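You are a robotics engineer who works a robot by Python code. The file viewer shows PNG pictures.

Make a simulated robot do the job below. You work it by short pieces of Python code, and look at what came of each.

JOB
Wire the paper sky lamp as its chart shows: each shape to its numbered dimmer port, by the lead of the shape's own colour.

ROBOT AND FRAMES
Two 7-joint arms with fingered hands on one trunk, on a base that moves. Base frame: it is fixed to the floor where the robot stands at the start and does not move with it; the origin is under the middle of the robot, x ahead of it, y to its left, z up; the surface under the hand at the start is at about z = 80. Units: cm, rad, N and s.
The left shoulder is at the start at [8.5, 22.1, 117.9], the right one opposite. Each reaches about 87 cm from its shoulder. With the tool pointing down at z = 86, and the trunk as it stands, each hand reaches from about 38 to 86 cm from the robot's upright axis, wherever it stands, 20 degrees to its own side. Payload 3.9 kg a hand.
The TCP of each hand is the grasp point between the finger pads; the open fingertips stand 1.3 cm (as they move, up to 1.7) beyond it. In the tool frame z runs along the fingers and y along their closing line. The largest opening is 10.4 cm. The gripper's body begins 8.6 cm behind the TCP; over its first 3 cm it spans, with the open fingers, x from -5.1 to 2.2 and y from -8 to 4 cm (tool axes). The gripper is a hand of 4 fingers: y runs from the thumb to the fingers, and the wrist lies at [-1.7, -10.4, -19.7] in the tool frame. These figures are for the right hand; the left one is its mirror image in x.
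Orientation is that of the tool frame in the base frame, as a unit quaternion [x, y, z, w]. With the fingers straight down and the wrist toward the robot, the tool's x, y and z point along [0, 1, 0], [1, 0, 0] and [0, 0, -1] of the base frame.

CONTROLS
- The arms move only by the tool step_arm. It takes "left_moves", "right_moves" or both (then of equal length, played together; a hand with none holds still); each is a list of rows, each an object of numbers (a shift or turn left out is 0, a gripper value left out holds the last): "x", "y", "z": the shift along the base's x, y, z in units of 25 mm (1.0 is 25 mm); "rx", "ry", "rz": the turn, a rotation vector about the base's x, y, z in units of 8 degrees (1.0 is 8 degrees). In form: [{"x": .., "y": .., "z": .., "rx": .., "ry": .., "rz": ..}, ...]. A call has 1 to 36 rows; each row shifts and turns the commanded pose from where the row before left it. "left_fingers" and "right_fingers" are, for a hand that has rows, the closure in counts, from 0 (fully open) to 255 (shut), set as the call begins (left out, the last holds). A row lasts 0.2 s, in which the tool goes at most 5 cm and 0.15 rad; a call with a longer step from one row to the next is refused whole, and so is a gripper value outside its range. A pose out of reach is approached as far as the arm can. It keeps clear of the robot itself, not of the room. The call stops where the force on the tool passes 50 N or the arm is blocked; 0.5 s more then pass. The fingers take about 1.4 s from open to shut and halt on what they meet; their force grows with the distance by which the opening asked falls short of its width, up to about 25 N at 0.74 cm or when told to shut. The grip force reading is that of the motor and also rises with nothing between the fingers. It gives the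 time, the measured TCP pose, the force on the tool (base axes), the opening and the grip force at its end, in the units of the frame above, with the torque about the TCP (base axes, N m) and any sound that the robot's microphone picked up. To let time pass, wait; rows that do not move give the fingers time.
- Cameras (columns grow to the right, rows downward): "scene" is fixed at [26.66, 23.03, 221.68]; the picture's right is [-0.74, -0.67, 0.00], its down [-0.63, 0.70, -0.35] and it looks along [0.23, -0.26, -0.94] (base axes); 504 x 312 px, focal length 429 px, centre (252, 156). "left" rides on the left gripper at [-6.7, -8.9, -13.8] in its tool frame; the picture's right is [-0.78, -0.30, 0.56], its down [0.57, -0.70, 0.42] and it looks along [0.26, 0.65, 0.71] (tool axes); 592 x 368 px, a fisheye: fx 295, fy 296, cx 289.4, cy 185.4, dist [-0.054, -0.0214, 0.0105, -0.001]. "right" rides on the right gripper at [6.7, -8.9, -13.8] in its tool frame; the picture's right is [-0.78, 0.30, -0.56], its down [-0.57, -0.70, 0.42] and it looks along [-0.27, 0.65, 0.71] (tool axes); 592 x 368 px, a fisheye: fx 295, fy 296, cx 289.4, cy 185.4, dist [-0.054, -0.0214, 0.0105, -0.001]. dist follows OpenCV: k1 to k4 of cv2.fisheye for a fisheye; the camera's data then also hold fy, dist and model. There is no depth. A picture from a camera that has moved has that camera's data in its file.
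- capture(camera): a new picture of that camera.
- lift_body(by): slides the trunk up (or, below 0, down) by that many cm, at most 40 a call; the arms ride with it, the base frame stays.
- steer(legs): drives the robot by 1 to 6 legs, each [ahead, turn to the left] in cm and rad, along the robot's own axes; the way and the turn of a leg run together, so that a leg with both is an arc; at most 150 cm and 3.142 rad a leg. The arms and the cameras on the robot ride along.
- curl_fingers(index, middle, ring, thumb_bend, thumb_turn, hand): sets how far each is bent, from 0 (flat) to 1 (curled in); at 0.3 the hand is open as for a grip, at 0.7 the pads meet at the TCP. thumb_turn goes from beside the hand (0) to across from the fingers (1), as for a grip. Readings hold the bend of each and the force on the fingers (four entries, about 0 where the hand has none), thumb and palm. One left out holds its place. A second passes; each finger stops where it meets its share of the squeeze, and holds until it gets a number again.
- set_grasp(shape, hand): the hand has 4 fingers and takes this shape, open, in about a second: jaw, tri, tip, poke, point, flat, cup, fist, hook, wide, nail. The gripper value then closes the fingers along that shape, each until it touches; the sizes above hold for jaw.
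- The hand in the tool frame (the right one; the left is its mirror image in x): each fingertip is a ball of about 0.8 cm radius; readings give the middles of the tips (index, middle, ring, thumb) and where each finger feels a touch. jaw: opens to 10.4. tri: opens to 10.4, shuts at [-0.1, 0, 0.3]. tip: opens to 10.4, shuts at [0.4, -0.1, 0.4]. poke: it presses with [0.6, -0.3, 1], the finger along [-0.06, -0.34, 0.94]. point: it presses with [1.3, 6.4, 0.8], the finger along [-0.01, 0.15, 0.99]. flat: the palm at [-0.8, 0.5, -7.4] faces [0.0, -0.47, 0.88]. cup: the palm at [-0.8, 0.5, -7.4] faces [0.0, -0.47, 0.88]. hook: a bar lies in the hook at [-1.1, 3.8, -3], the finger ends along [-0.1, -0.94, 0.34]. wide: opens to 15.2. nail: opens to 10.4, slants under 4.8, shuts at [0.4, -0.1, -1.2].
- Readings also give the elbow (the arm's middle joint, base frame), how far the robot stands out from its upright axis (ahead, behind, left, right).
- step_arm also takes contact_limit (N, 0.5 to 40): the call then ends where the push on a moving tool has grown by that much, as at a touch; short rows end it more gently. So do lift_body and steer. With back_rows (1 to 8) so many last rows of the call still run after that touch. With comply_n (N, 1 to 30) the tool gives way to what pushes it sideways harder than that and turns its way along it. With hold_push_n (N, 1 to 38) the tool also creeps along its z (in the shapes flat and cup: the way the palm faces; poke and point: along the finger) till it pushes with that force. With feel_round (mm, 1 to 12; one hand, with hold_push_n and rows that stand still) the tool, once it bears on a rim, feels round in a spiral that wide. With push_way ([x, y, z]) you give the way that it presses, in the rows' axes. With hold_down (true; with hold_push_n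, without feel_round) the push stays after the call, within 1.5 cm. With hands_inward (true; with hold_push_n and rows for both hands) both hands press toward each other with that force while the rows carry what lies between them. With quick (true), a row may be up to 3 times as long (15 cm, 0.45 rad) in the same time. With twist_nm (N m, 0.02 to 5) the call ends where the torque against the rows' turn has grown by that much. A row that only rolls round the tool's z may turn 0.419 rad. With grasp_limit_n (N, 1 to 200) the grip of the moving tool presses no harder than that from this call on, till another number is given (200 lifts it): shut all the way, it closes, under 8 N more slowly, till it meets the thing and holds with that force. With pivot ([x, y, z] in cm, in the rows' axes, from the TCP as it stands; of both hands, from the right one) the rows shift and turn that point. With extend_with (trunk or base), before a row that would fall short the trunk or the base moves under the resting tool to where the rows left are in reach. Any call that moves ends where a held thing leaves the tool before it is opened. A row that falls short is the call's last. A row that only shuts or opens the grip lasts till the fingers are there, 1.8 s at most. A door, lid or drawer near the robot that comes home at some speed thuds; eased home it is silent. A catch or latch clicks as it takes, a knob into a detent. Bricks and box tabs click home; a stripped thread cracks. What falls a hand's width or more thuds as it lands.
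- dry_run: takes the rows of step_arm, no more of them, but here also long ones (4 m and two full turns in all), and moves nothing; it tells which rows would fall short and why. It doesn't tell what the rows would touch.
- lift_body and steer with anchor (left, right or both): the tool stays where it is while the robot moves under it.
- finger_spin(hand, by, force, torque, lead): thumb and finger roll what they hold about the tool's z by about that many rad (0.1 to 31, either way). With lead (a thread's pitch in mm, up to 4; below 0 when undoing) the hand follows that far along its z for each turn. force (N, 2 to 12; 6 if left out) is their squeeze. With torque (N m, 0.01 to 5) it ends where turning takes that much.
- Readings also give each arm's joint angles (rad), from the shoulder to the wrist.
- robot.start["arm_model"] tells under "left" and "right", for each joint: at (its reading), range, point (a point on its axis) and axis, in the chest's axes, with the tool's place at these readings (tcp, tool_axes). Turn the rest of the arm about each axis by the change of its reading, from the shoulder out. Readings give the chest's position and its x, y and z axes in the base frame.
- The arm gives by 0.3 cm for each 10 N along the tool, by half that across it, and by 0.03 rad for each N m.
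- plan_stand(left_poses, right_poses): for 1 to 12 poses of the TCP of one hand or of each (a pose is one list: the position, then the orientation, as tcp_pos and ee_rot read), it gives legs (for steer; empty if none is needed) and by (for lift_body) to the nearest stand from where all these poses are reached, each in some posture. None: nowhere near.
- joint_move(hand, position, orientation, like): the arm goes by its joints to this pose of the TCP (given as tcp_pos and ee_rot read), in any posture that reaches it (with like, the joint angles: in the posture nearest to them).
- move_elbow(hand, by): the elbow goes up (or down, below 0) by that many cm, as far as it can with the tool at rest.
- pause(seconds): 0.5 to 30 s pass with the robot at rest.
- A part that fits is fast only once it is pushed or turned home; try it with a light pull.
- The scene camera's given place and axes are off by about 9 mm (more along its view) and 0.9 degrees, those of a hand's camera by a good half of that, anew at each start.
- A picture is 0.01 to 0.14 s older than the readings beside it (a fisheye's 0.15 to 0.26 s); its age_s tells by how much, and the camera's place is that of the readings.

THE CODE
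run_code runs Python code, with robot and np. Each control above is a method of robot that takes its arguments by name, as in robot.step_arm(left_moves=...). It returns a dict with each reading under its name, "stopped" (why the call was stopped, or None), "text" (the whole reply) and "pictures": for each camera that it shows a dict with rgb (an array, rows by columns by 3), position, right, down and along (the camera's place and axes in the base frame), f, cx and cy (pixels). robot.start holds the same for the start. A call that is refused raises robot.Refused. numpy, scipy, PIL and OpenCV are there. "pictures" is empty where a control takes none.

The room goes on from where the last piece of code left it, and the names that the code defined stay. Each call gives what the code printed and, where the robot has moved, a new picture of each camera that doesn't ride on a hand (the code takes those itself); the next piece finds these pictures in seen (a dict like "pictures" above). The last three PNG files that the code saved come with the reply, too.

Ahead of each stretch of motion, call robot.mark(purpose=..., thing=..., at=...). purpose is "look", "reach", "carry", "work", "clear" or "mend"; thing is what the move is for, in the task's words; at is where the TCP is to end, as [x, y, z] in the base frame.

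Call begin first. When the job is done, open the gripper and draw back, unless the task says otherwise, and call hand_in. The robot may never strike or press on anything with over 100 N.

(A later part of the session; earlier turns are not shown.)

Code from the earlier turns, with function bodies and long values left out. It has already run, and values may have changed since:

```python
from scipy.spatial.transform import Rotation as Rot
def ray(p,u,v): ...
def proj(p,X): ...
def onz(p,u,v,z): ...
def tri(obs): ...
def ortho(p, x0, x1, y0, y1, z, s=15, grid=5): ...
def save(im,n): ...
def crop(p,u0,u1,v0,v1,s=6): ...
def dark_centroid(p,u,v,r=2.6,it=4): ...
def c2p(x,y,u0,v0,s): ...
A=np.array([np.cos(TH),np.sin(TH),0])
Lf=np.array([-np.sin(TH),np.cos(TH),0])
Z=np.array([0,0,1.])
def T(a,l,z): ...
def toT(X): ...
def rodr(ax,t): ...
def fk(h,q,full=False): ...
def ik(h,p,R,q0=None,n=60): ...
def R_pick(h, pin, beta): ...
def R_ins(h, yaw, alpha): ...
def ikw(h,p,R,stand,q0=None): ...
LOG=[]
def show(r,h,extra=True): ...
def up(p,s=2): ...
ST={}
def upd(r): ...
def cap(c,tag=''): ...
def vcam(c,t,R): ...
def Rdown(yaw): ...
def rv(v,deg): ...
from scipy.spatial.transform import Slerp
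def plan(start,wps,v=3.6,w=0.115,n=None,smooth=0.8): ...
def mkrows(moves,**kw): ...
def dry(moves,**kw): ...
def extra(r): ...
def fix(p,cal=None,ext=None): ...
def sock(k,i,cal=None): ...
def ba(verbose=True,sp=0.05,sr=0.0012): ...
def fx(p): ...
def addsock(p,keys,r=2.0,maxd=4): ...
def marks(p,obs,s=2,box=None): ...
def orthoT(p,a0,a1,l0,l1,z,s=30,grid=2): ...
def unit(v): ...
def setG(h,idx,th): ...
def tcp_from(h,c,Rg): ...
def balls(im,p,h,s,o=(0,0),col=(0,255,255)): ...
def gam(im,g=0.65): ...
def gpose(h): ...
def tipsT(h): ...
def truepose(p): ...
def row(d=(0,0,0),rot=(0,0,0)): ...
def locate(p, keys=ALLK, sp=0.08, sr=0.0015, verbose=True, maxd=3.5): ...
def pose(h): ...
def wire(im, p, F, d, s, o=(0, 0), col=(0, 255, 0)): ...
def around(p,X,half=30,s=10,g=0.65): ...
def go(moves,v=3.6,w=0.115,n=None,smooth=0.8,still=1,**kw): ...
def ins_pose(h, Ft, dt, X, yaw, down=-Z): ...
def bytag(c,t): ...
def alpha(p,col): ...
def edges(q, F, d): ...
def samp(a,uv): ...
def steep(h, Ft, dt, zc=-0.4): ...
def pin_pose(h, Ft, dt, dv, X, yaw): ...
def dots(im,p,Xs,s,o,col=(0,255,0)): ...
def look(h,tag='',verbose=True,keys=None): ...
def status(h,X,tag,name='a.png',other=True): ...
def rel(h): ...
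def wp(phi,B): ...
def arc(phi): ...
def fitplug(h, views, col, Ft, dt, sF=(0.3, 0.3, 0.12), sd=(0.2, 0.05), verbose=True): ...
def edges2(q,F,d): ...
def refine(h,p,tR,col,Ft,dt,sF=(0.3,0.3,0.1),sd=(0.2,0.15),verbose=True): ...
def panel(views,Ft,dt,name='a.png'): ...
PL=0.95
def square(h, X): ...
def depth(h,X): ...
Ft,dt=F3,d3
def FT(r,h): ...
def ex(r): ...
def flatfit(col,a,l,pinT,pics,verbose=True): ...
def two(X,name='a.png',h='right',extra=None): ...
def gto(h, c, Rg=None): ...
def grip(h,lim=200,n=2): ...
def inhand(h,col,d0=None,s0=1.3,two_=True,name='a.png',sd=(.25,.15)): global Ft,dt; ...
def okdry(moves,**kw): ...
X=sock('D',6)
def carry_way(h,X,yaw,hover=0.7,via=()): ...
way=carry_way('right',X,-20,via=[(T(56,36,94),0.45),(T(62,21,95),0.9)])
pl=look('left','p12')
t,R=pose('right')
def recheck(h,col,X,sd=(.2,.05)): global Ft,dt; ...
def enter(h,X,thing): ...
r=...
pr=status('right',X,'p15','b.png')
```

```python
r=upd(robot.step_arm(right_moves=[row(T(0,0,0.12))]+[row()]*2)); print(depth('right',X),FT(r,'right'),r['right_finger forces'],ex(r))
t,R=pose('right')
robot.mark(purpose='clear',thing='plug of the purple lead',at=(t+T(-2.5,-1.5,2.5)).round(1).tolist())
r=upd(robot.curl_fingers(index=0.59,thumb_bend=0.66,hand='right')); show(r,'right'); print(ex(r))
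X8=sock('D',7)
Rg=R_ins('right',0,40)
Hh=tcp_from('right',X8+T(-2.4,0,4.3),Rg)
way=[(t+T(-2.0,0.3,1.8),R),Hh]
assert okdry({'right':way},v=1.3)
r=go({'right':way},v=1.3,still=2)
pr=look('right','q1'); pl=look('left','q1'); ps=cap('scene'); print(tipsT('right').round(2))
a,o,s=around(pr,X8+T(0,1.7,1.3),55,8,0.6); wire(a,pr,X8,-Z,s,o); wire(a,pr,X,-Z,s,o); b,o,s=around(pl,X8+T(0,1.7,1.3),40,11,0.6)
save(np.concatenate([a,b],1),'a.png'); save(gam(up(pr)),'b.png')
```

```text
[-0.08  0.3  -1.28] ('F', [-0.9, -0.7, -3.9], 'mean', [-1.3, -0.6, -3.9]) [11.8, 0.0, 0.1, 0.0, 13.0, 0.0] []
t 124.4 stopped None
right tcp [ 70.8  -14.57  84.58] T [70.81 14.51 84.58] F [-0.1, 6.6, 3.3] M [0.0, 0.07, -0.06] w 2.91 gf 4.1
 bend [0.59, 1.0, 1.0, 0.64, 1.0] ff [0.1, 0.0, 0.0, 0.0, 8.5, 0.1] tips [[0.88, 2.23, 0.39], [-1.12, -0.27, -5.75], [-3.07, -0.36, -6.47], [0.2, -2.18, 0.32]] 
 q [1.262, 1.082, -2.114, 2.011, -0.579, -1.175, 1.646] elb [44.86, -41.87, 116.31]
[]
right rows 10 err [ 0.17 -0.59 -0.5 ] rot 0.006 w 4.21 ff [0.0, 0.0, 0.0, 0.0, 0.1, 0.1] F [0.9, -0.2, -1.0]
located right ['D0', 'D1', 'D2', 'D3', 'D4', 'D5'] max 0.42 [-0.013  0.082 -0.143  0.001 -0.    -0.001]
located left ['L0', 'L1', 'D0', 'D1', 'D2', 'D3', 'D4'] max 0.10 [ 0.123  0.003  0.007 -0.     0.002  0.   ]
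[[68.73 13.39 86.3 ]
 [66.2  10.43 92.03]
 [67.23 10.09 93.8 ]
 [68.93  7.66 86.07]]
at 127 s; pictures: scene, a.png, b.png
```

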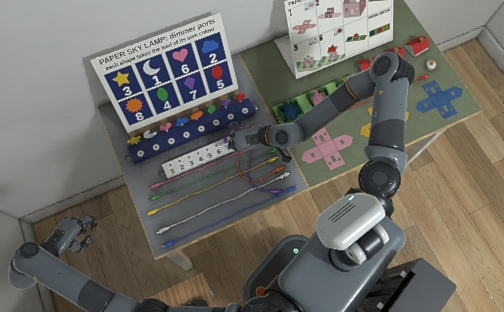

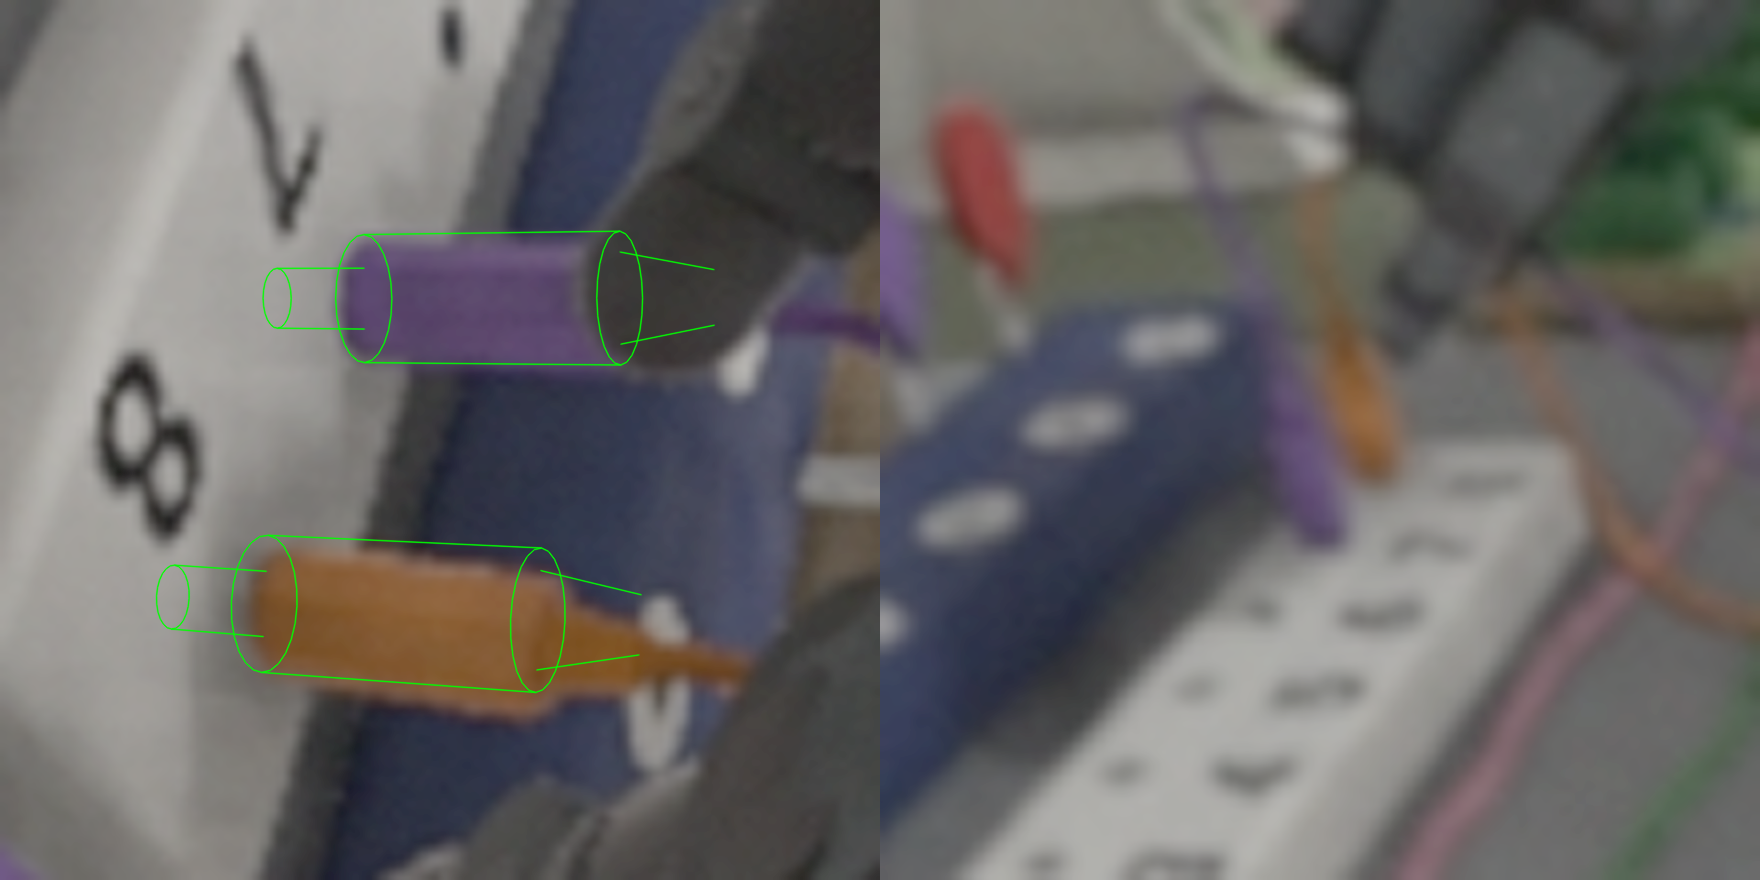

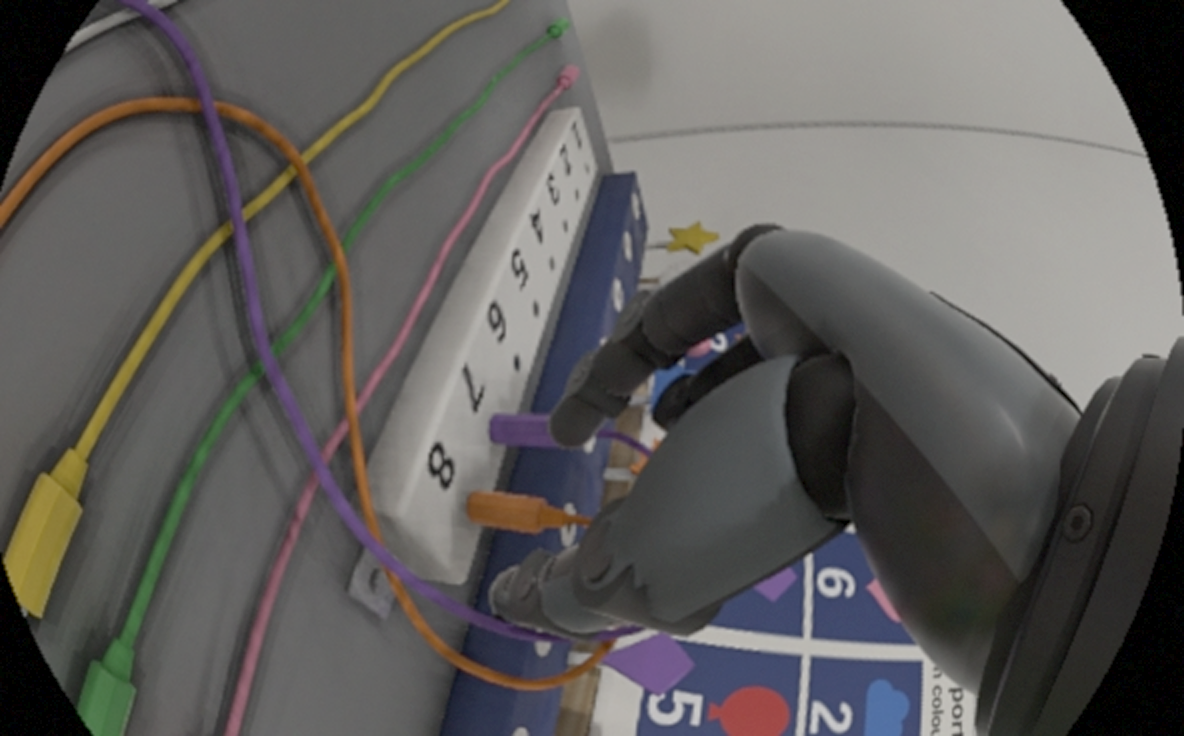

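```python
show(r,'right')
for L_ in LOG[-6:]: print(L_['time_s'],L_['right_bend'],L_['right_fingertips'][3],L_['right_finger forces'],L_.get('right_touch'))
```

```text
t 126.5 stopped None
right tcp [ 67.76 -17.05  86.88] T [69.   11.03 86.88] F [0.9, -0.2, -1.0] M [0.0, -0.02, -0.05] w 4.21 gf 0.0
 bend [0.59, 1.0, 1.0, 0.37, 0.98] ff [0.0, 0.0, 0.0, 0.0, 0.1, 0.1] tips [[0.88, 2.23, 0.39], [-1.12, -0.27, -5.75], [-3.07, -0.36, -6.47], [0.25, -3.47, 0.45]] 
 q [1.471, 1.403, -2.189, 2.166, -0.527, -0.548, 1.34] elb [38.96, -46.35, 123.74]
120.9 [0.62, 1.0, 1.0, 0.74, 1.0] [0.29, -0.24, 0.02] [11.8, 0.1, 0.0, 0.0, 13.9, 0.0] [[0.74, 1.44, 0.35], None, None, [0.41, 0.32, 0.13]]
121.7 [0.62, 1.0, 1.0, 0.74, 1.0] [0.31, -0.34, -0.03] [12.0, 0.0, 0.0, 0.0, 13.8, 0.1] [[0.68, 1.39, 0.32], None, None, [0.5, 0.25, 0.05]]
122.4 [0.62, 1.0, 1.0, 0.74, 1.0] [0.31, -0.34, -0.03] [12.0, 0.0, 0.0, 0.0, 13.0, 0.2] [[0.71, 1.42, 0.27], None, None, [0.55, 0.29, 0.21]]
123.1 [0.62, 1.0, 1.0, 0.74, 1.0] [0.46, -0.4, -0.03] [11.8, 0.0, 0.1, 0.0, 13.0, 0.0] [[0.66, 1.23, 0.4], None, None, [0.49, 0.22, 0.22]]
124.4 [0.59, 1.0, 1.0, 0.64, 1.0] [0.2, -2.18, 0.32] [0.1, 0.0, 0.0, 0.0, 8.5, 0.1] [None, None, None, [-0.03, -2.55, 1.17]]
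126.5 [0.59, 1.0, 1.0, 0.37, 0.98] [0.25, -3.47, 0.45] [0.0, 0.0, 0.0, 0.0, 0.1, 0.1] None
at 127 s; pictures: none, as the robot has not moved
```

```python
setG('right',[0.73,0.74,0.38],[-0.10,-1.17,0.22]); setG('left',[-0.73,0.74,0.38],[0.10,-1.17,0.22])
Rg=R_ins('right',8,45); hv=np.cos(np.radians(8))*A+np.sin(np.radians(8))*Lf
cP=X8+1.85*Z+0.12*hv
G0=tcp_from('right',cP,Rg); G1=tcp_from('right',cP-2.0*hv+1.0*Z,Rg)
robot.mark(purpose='mend',thing='plug of the orange lead in dimmer port 8',at=G0[0].round(1).tolist())
assert okdry({'right':[G1,G0]},v=0.8)
r=go({'right':[G1]},v=0.8,still=2,right_fingers=213); print(tipsT('right').round(2))
pr=look('right','q2')
r=go({'right':[G0]},v=0.6,still=1,contact_limit=3)
pr=look('right','q3'); pl=look('left','q3'); print(tipsT('right').round(2),toT(cP))
two(cP,extra=(X8+0.2*Z,-Z))
```

```text
right rows 6 err [-0.2   0.05 -0.12] rot 0.006 w 1.86 ff [0.0, 0.0, 0.1, 0.1, 0.0, 0.0] F [0.2, 0.7, 0.2]
[[68.68 12.72 85.18]
 [66.53  9.84 89.48]
 [67.32  8.95 91.03]
 [68.97 10.01 84.97]]
located right ['D3', 'D4', 'D5'] max 0.21 [-0.005 -0.014  0.031 -0.     0.     0.   ]
right rows 7 err [0.11 0.03 0.03] rot 0.006 w 1.75 ff [0.3, 0.0, 0.0, 0.0, 0.2, 0.0] F [0.8, -0.5, -0.2]
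located right ['D5'] max 0.03 [ 0.103 -0.196  0.004  0.001  0.001  0.   ]
located left ['L0', 'L1', 'D0', 'D1', 'D2', 'D3', 'D4', 'D5'] max 0.19 [ 0.164 -0.01   0.051 -0.001  0.001  0.001]
[[71.11 13.24 84.46]
 [68.71 10.   88.51]
 [69.59  9.11 90.15]
 [71.25  9.89 83.96]] [71.0940943  11.54869162 84.24792099]
at 130 s; pictures: scene, a.png
```

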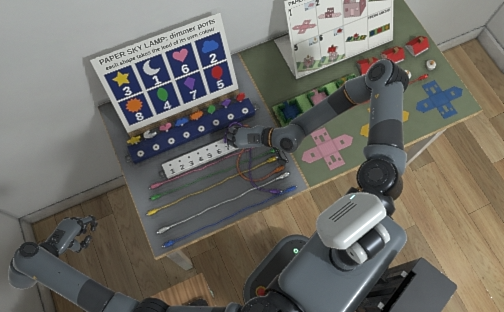

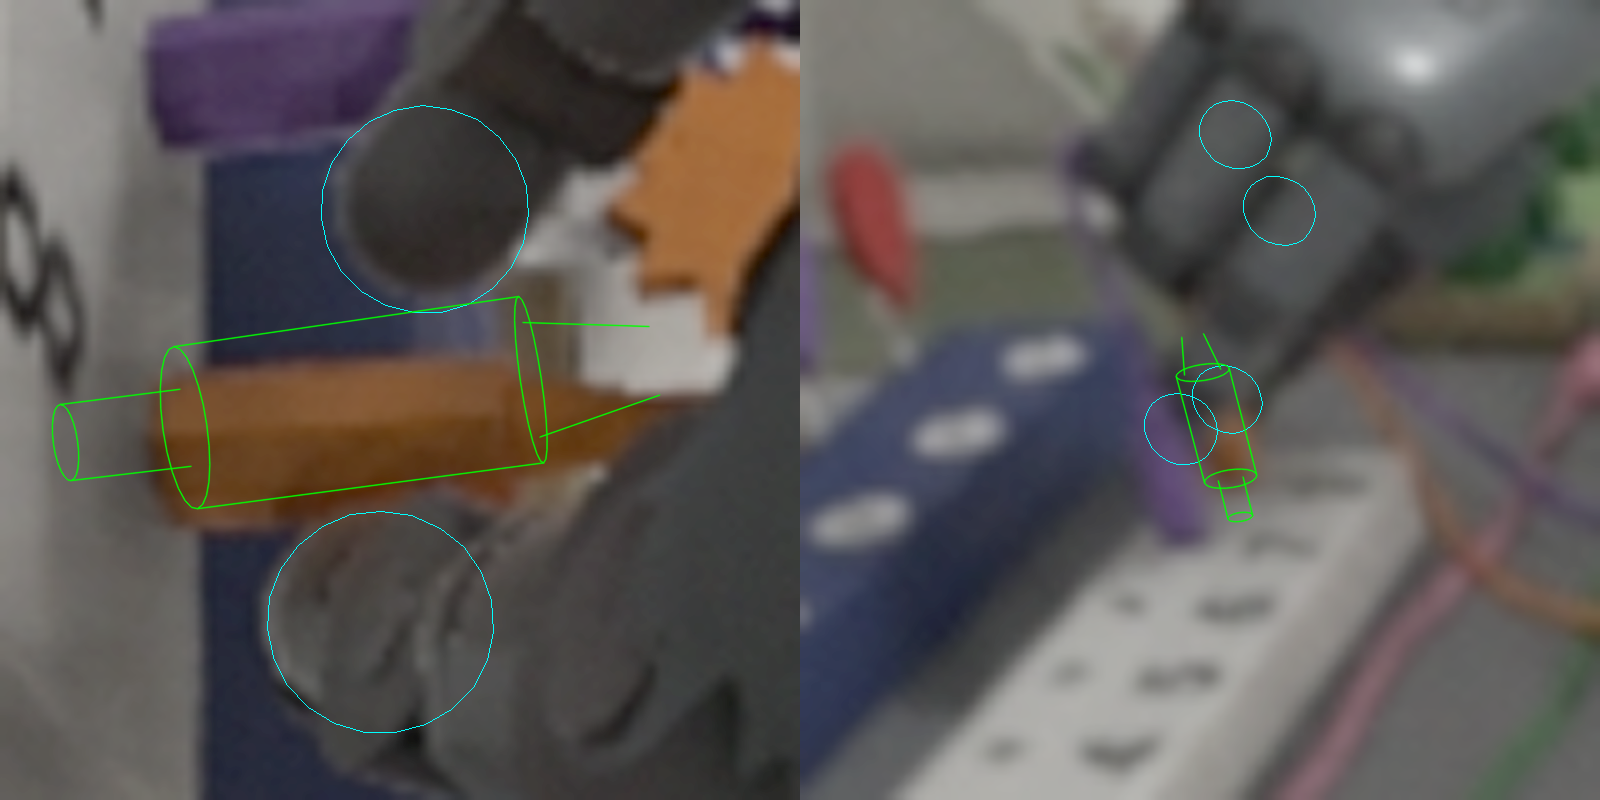

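```python
grip('right',18,n=1)
t,R=pose('right'); tips=np.array(ST['right_fingertips']); dt=R.T@(-Z); Ft=(tips[0]+tips[3])/2+1.65*dt
def press(h,X,f=18,n=6):
    r=upd(robot.step_arm(**{h+'_moves':[row()]*n},hold_push_n=f,push_way=[0,0,-1]))
    print('press',depth(h,X),FT(r,h),r[h+'_finger forces'],ex(r)); return r
print(depth('right',X8)); r=press('right',X8,19,7)
pr=status('right',X8,'q4','b.png')
```

```text
grip w 0.4 ff [16.4, 0.1, 0.0, 0.0, 14.4, 0.1] ('F', [-1.6, 1.5, 0.3], 'mean', [-0.4, 0.3, 0.1]) tips [0.71, 0.66, 0.37] [-0.21, -1.23, 0.36] touch [[0.63, 0.29, 0.34], None, None, [-0.06, -0.61, 0.32]] []
[ 0.33 -0.04 -0.8 ]
press [ 0.3   0.33 -1.35] ('F', [-1.9, -0.3, 16.4], 'mean', [-1.4, 1.2, 11.4]) [18.3, 0.0, 0.1, 0.0, 20.2, 0.0] []
pin tip rel [ 0.29  0.27 -1.42] pinch rel [0.27 0.24 0.63] cam z 86.30
at 133 s; pictures: scene, b.png
```

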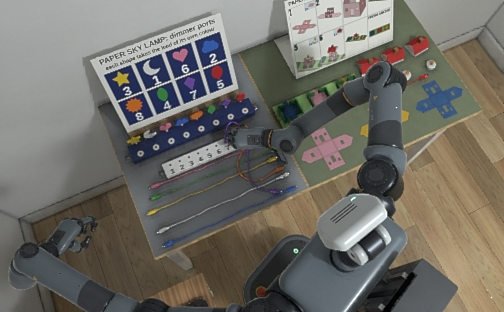

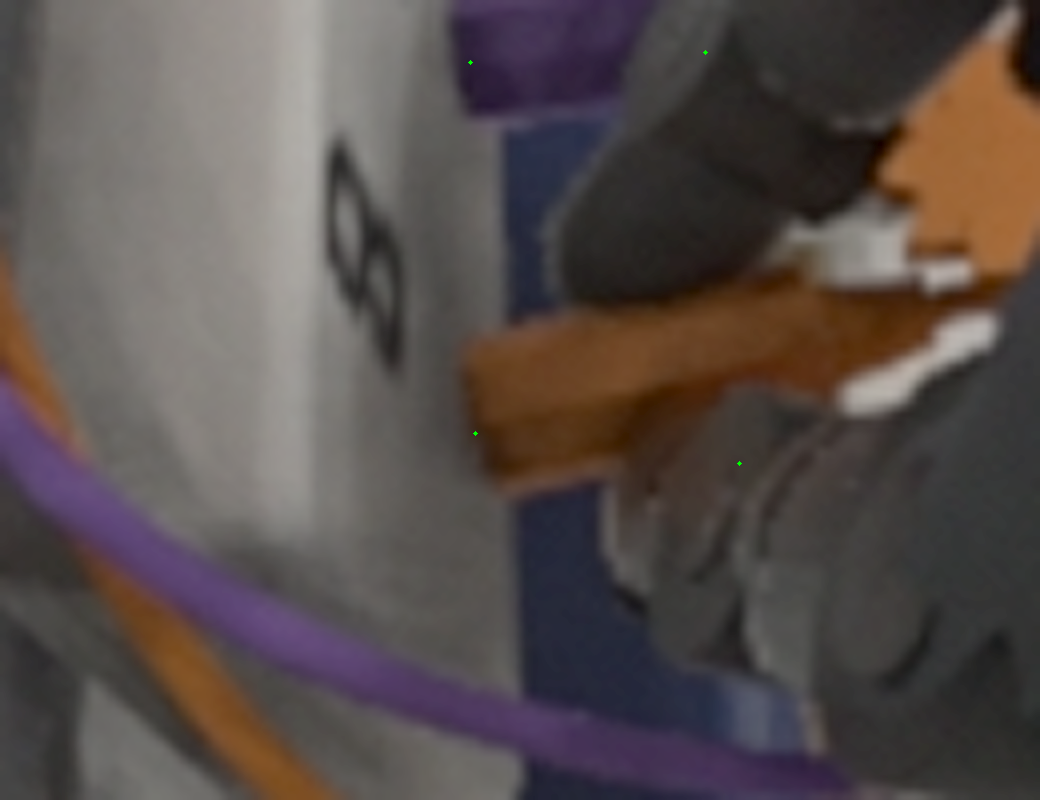

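```python
print(pose('right'))
print(ST.keys() if hasattr(ST,'keys') else type(ST))
```

```text
(array([ 70.11135771, -17.12256527,  84.08876787]), array([[-0.5301828 ,  0.45997754,  0.71226881],
       [ 0.56439778,  0.81835808, -0.10837529],
       [-0.63274114,  0.34454422, -0.69348968]]))
dict_keys(['stopped', 'text', 'time_s', 'left_tcp_pos', 'left_ee_rot', 'left_wrist_force', 'left_wrist_torque', 'left_gripper_width', 'left_grip_force', 'left_shape', 'left_bend', 'left_finger forces', 'left_fingertips', 'left_joint angles', 'left_elbow', 'right_tcp_pos', 'right_ee_rot', 'right_wrist_force', 'right_wrist_torque', 'right_gripper_width', 'right_grip_force', 'right_shape', 'right_bend', 'right_finger forces', 'right_fingertips', 'right_joint angles', 'right_elbow', 'trunk travel left (down, up)', 'robot x, y, heading', 'stands out', 'chest position', 'chest axes', "left joints allow a turn about the tool's z of", "right joints allow a turn about the tool's z of", 'right_touch', 'stopped in row 8 (right hand)', 'left_mean force', 'right_mean force', 'stopped in row 7 (right hand)', 'stopped in row 1 (right hand)', 'stopped in row 6 (right hand)', 'heard', 'stopped in row 5 (right hand)', 'right hand out of reach, approached as far as the arm can', 'stopped in row 10 (right hand)', 'the right tool went since the first touch'])
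at 133 s; pictures: none, as the robot has not moved
```

```python
pr=look('right','c2a'); pl=look('left','c2a'); ps=cap('scene','c2a')
save(up(pr,2),'a.png'); save(up(pl,2),'b.png'); save(up(ps,3),'c.png')
show(ST,'right'); print(ST['right_touch'])
print(depth('right',X8), Ft, dt, toT(pose('right')[1]@dt))
```

```text
located left ['L0', 'D0', 'D1', 'D2', 'D3', 'D4'] max 0.13 [ 0.11   0.014  0.011 -0.001  0.001  0.001]
t 133.4 stopped None
right tcp [ 70.14 -17.07  84.16] T [71.19 11.95 84.16] F [-1.9, 0.5, 16.4] M [0.04, 0.03, 0.0] w 0.64 gf 17.6
 bend [0.7, 1.0, 1.0, 0.67, 1.0] ff [18.3, 0.0, 0.1, 0.0, 20.2, 0.0] tips [[0.68, 0.79, 0.31], [-1.08, -0.21, -5.72], [-3.05, -0.43, -6.44], [-0.54, -0.9, 0.11]] 
 q [1.168, 1.312, -1.983, 1.934, -0.998, -0.67, 1.806] elb [39.51, -46.37, 118.17]
[[0.54, 0.46, 0.33], None, None, [-0.21, -0.49, 0.25]]
[ 0.29  0.27 -1.42] [ 1.28654934 -0.82843219  1.52807649] [ 0.62821172 -0.32935284  0.70489484] [ 0.01269177  0.01484095 -0.99980931]
at 133 s; pictures: a.png, b.png, c.png
```

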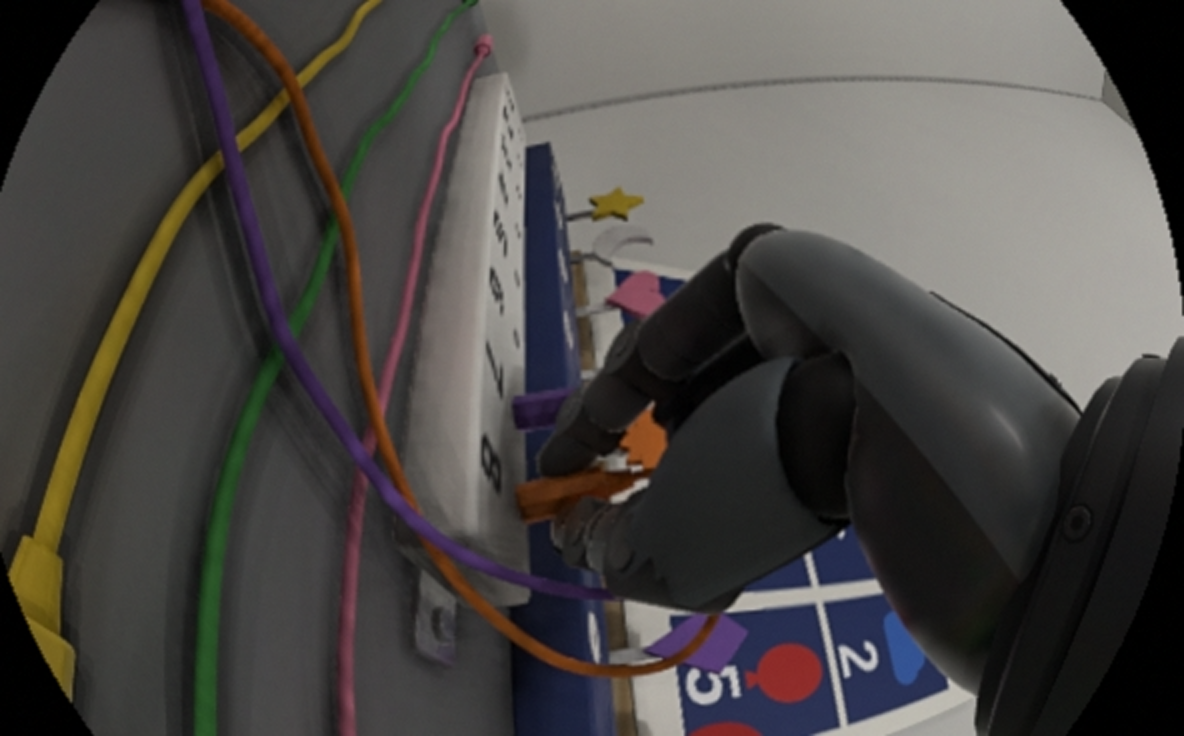

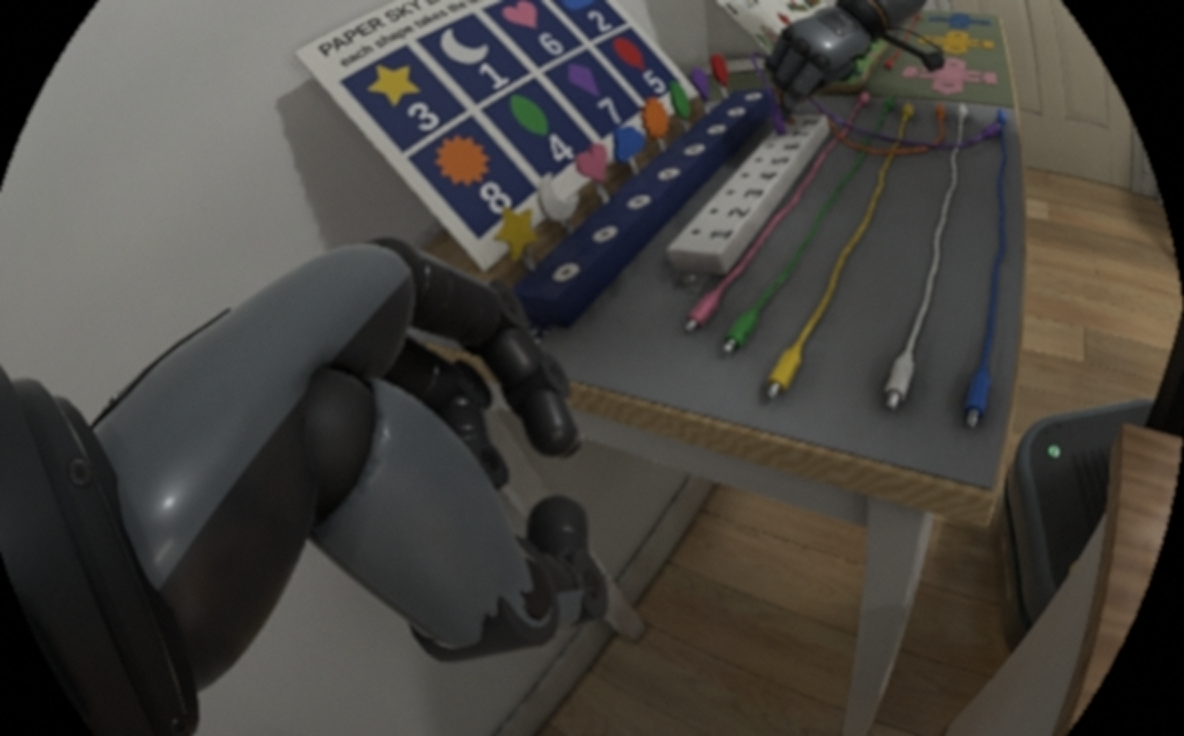

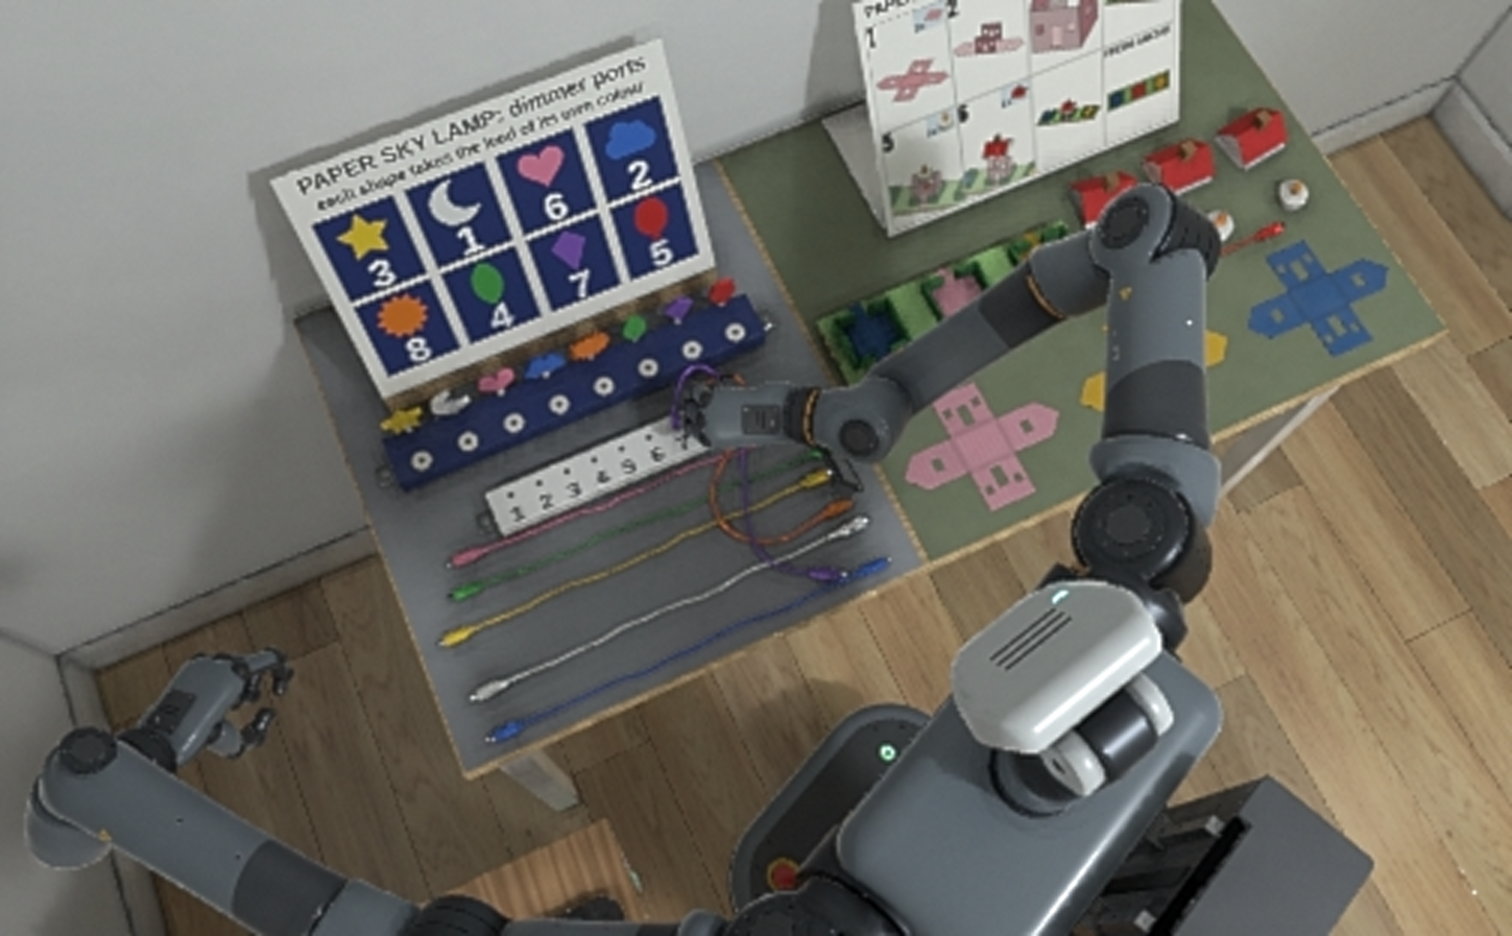

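```python
im=gam(crop(pr,230,340,170,290,8),0.6).copy()
im=wire(im,pr,X8,-Z,8,(230,170)); im=wire(im,pr,sock('D',6),-Z,8,(230,170))
im2=gam(crop(pr,230,340,170,290,8),0.6)
save(np.concatenate([im2,im],1),'a.png')
a,o,s=around(pl,X8+Z,22,20); a=wire(a.copy(),pl,X8,-Z,s,o); save(a,'b.png')
```

```text
at 133 s; pictures: a.png, b.png
```

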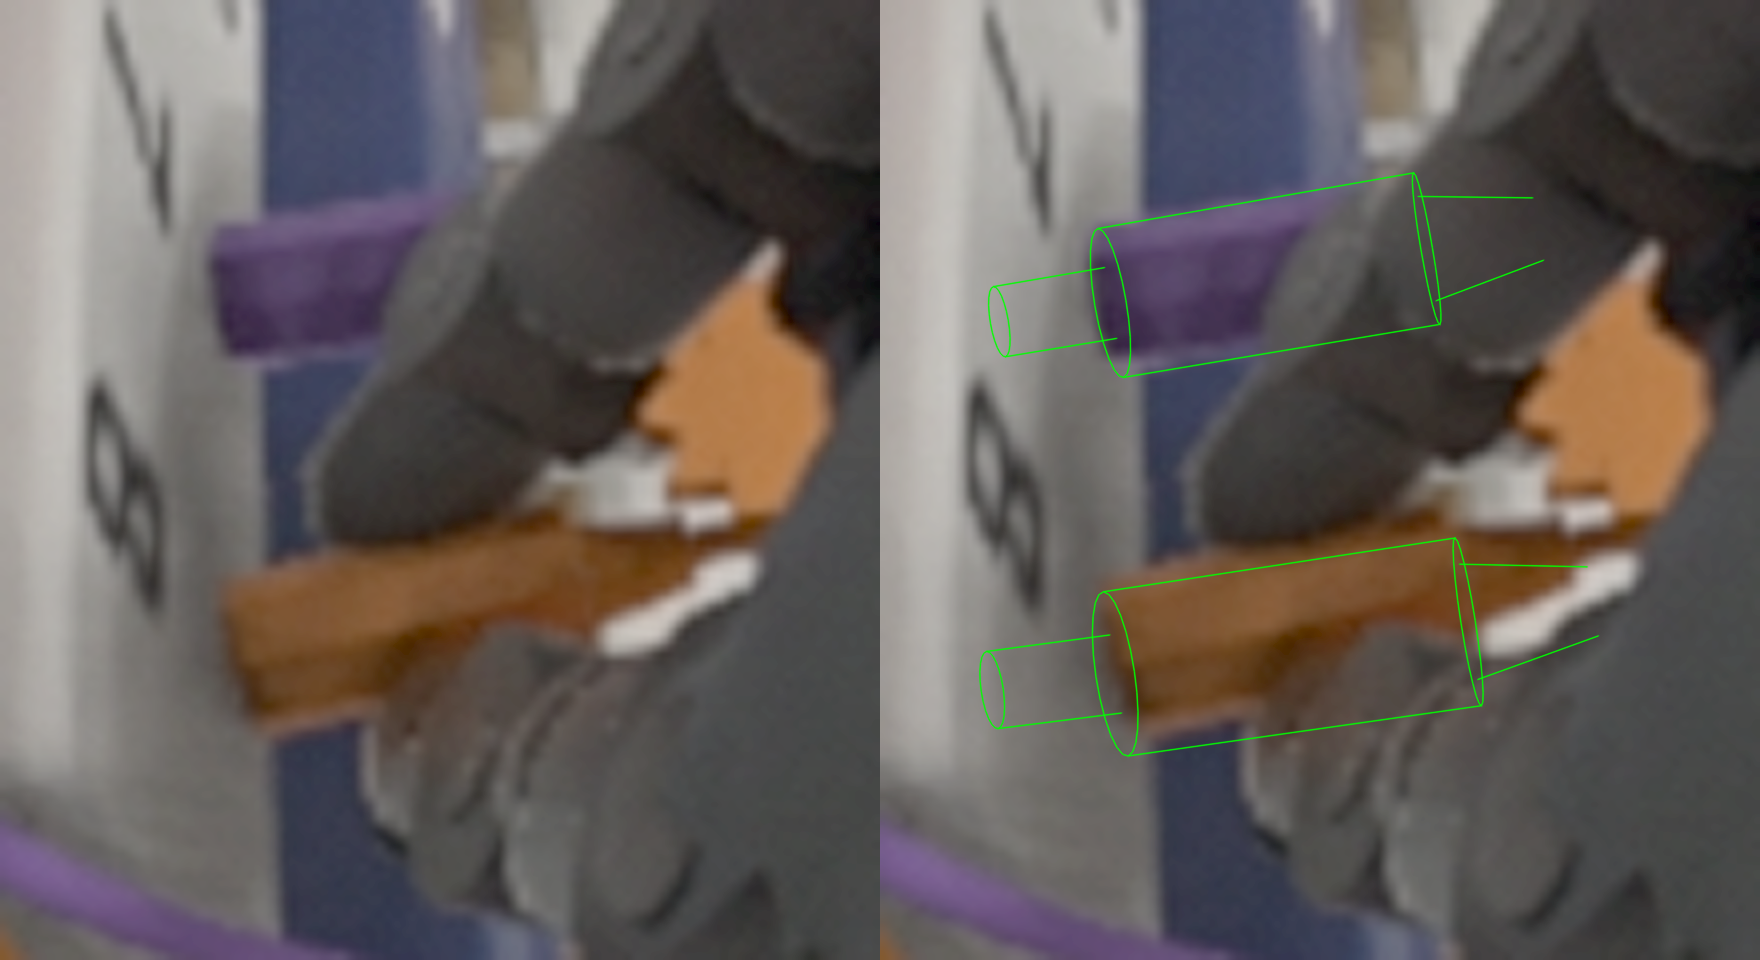

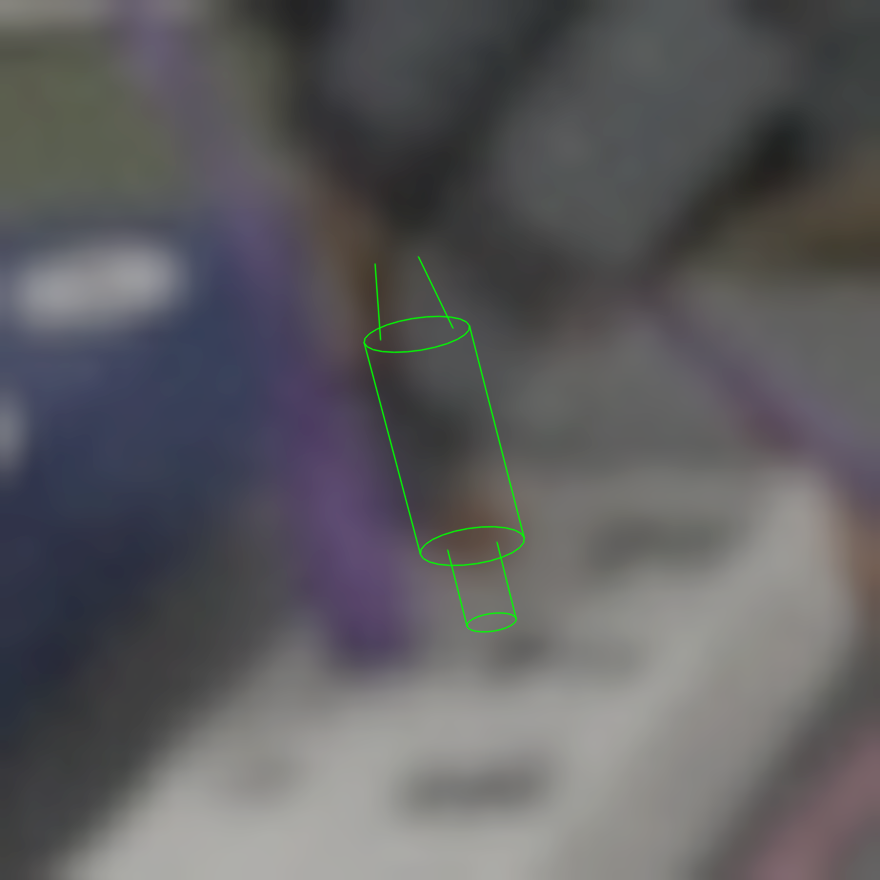

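```python
t,R=pose('right')
robot.mark(purpose='mend',thing='orange lead plug in dimmer port 8',at=(t+T(-0.22,-0.22,-0.1)).round(1).tolist())
r=upd(robot.step_arm(right_moves=[row(T(-0.055,-0.055,0))]*4+[row()]*3,hold_push_n=16,push_way=[0,0,-1]))
print(depth('right',X8),FT(r,'right'),r['right_finger forces'],ex(r))
pr=look('right','c2b'); pl=look('left','c2b')
im=gam(crop(pr,230,340,170,290,8),0.6).copy()
im=wire(im,pr,X8,-Z,8,(230,170)); im=wire(im,pr,sock('D',6),-Z,8,(230,170))
im2=gam(crop(pr,230,340,170,290,8),0.6)
save(np.concatenate([im2,im],1),'a.png')
```

```text
[ 0.04  0.   -1.57] ('F', [-0.0, 1.6, 16.2], 'mean', [-0.2, 1.2, 16.4]) [20.8, 0.1, 0.0, 0.0, 21.0, 0.0] []
located left ['L0', 'L1', 'D0', 'D1', 'D2', 'D3', 'D4'] max 0.13 [ 0.106  0.014  0.02  -0.001  0.001  0.001]
at 135 s; pictures: scene, a.png
```

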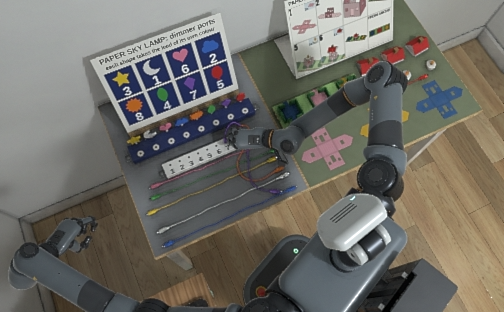

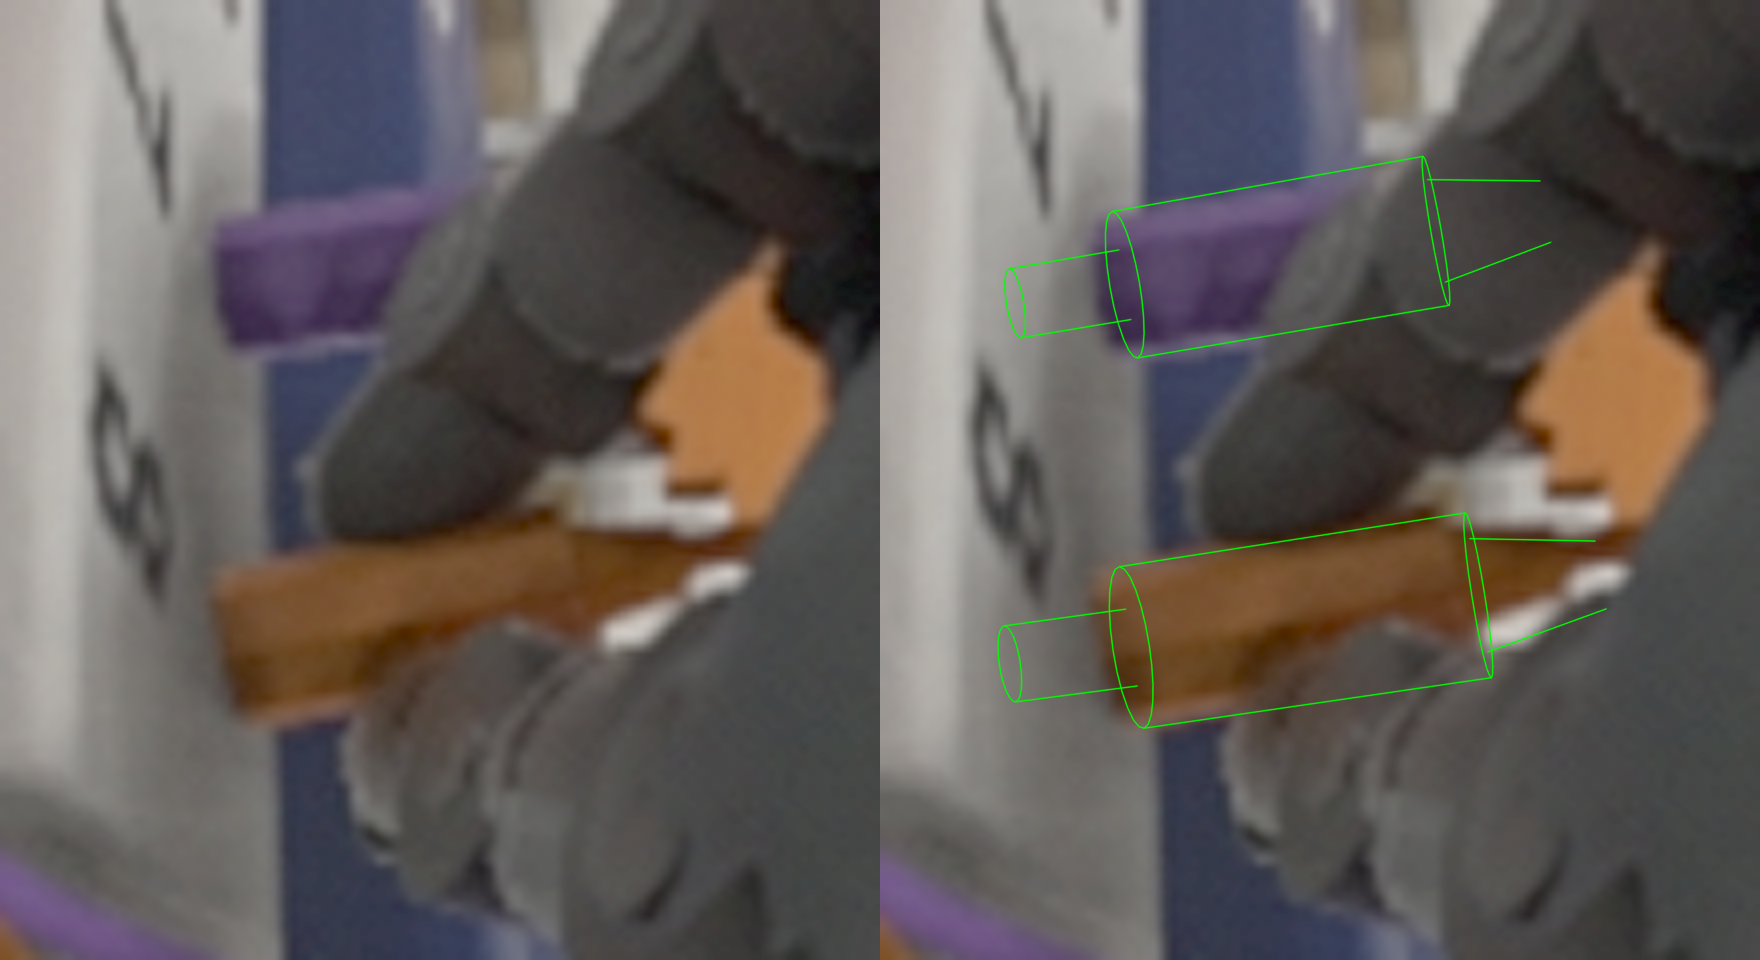

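```python
t,R=pose('right')
robot.mark(purpose='work',thing='orange lead plug in dimmer port 8 (light pull)',at=(t+T(0,0,0.3)).round(1).tolist())
def pulltest(h,target=2.5,first=None,maxup=1.3):
    tot=0; F=ST.get(h+'_mean force',ST[h+'_wrist_force'])[2]; F=ST[h+'_wrist_force'][2]
    for it in range(4):
        d=(F+target)/34. if it==0 else np.clip((F+target)/28.,0.05,0.25)
        n=3 if d>0.3 else 1
        r=upd(robot.step_arm(**{h+'_moves':[row(T(0,0,d/n))]*n+[row()]*2})); tot+=d
        F=r[h+'_mean force'][2] if r.get(h+'_mean force') else r[h+'_wrist_force'][2]
        print('up %.2f'%tot,FT(r,h),'z',r[h+'_tcp_pos'][2],ex(r))
        if F<-target+0.8 or tot>maxup: break
    return F
pulltest('right')
pr=look('right','c2c')
im=gam(crop(pr,230,340,170,290,8),0.6).copy()
im=wire(im,pr,X8,-Z,8,(230,170)); im=wire(im,pr,sock('D',6),-Z,8,(230,170))
im2=gam(crop(pr,230,340,170,290,8),0.6)
save(np.concatenate([im2,im],1),'a.png')
```

```text
up 0.55 ('F', [0.5, 1.3, 8.4], 'mean', [0.3, 1.5, 7.9]) z 84.14 []
up 0.80 ('F', [0.2, 0.6, 5.4], 'mean', [0.4, 1.8, 5.4]) z 84.18 []
up 1.05 ('F', [2.3, 2.5, 1.8], 'mean', [1.9, 2.1, 1.9]) z 84.23 []
up 1.21 ('F', [2.0, 1.0, 0.8], 'mean', [1.7, 2.3, 0.0]) z 84.28 []
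located right ['D5'] max 0.02 [ 0.023 -0.074 -0.001  0.     0.     0.   ]
at 139 s; pictures: scene, a.png
```

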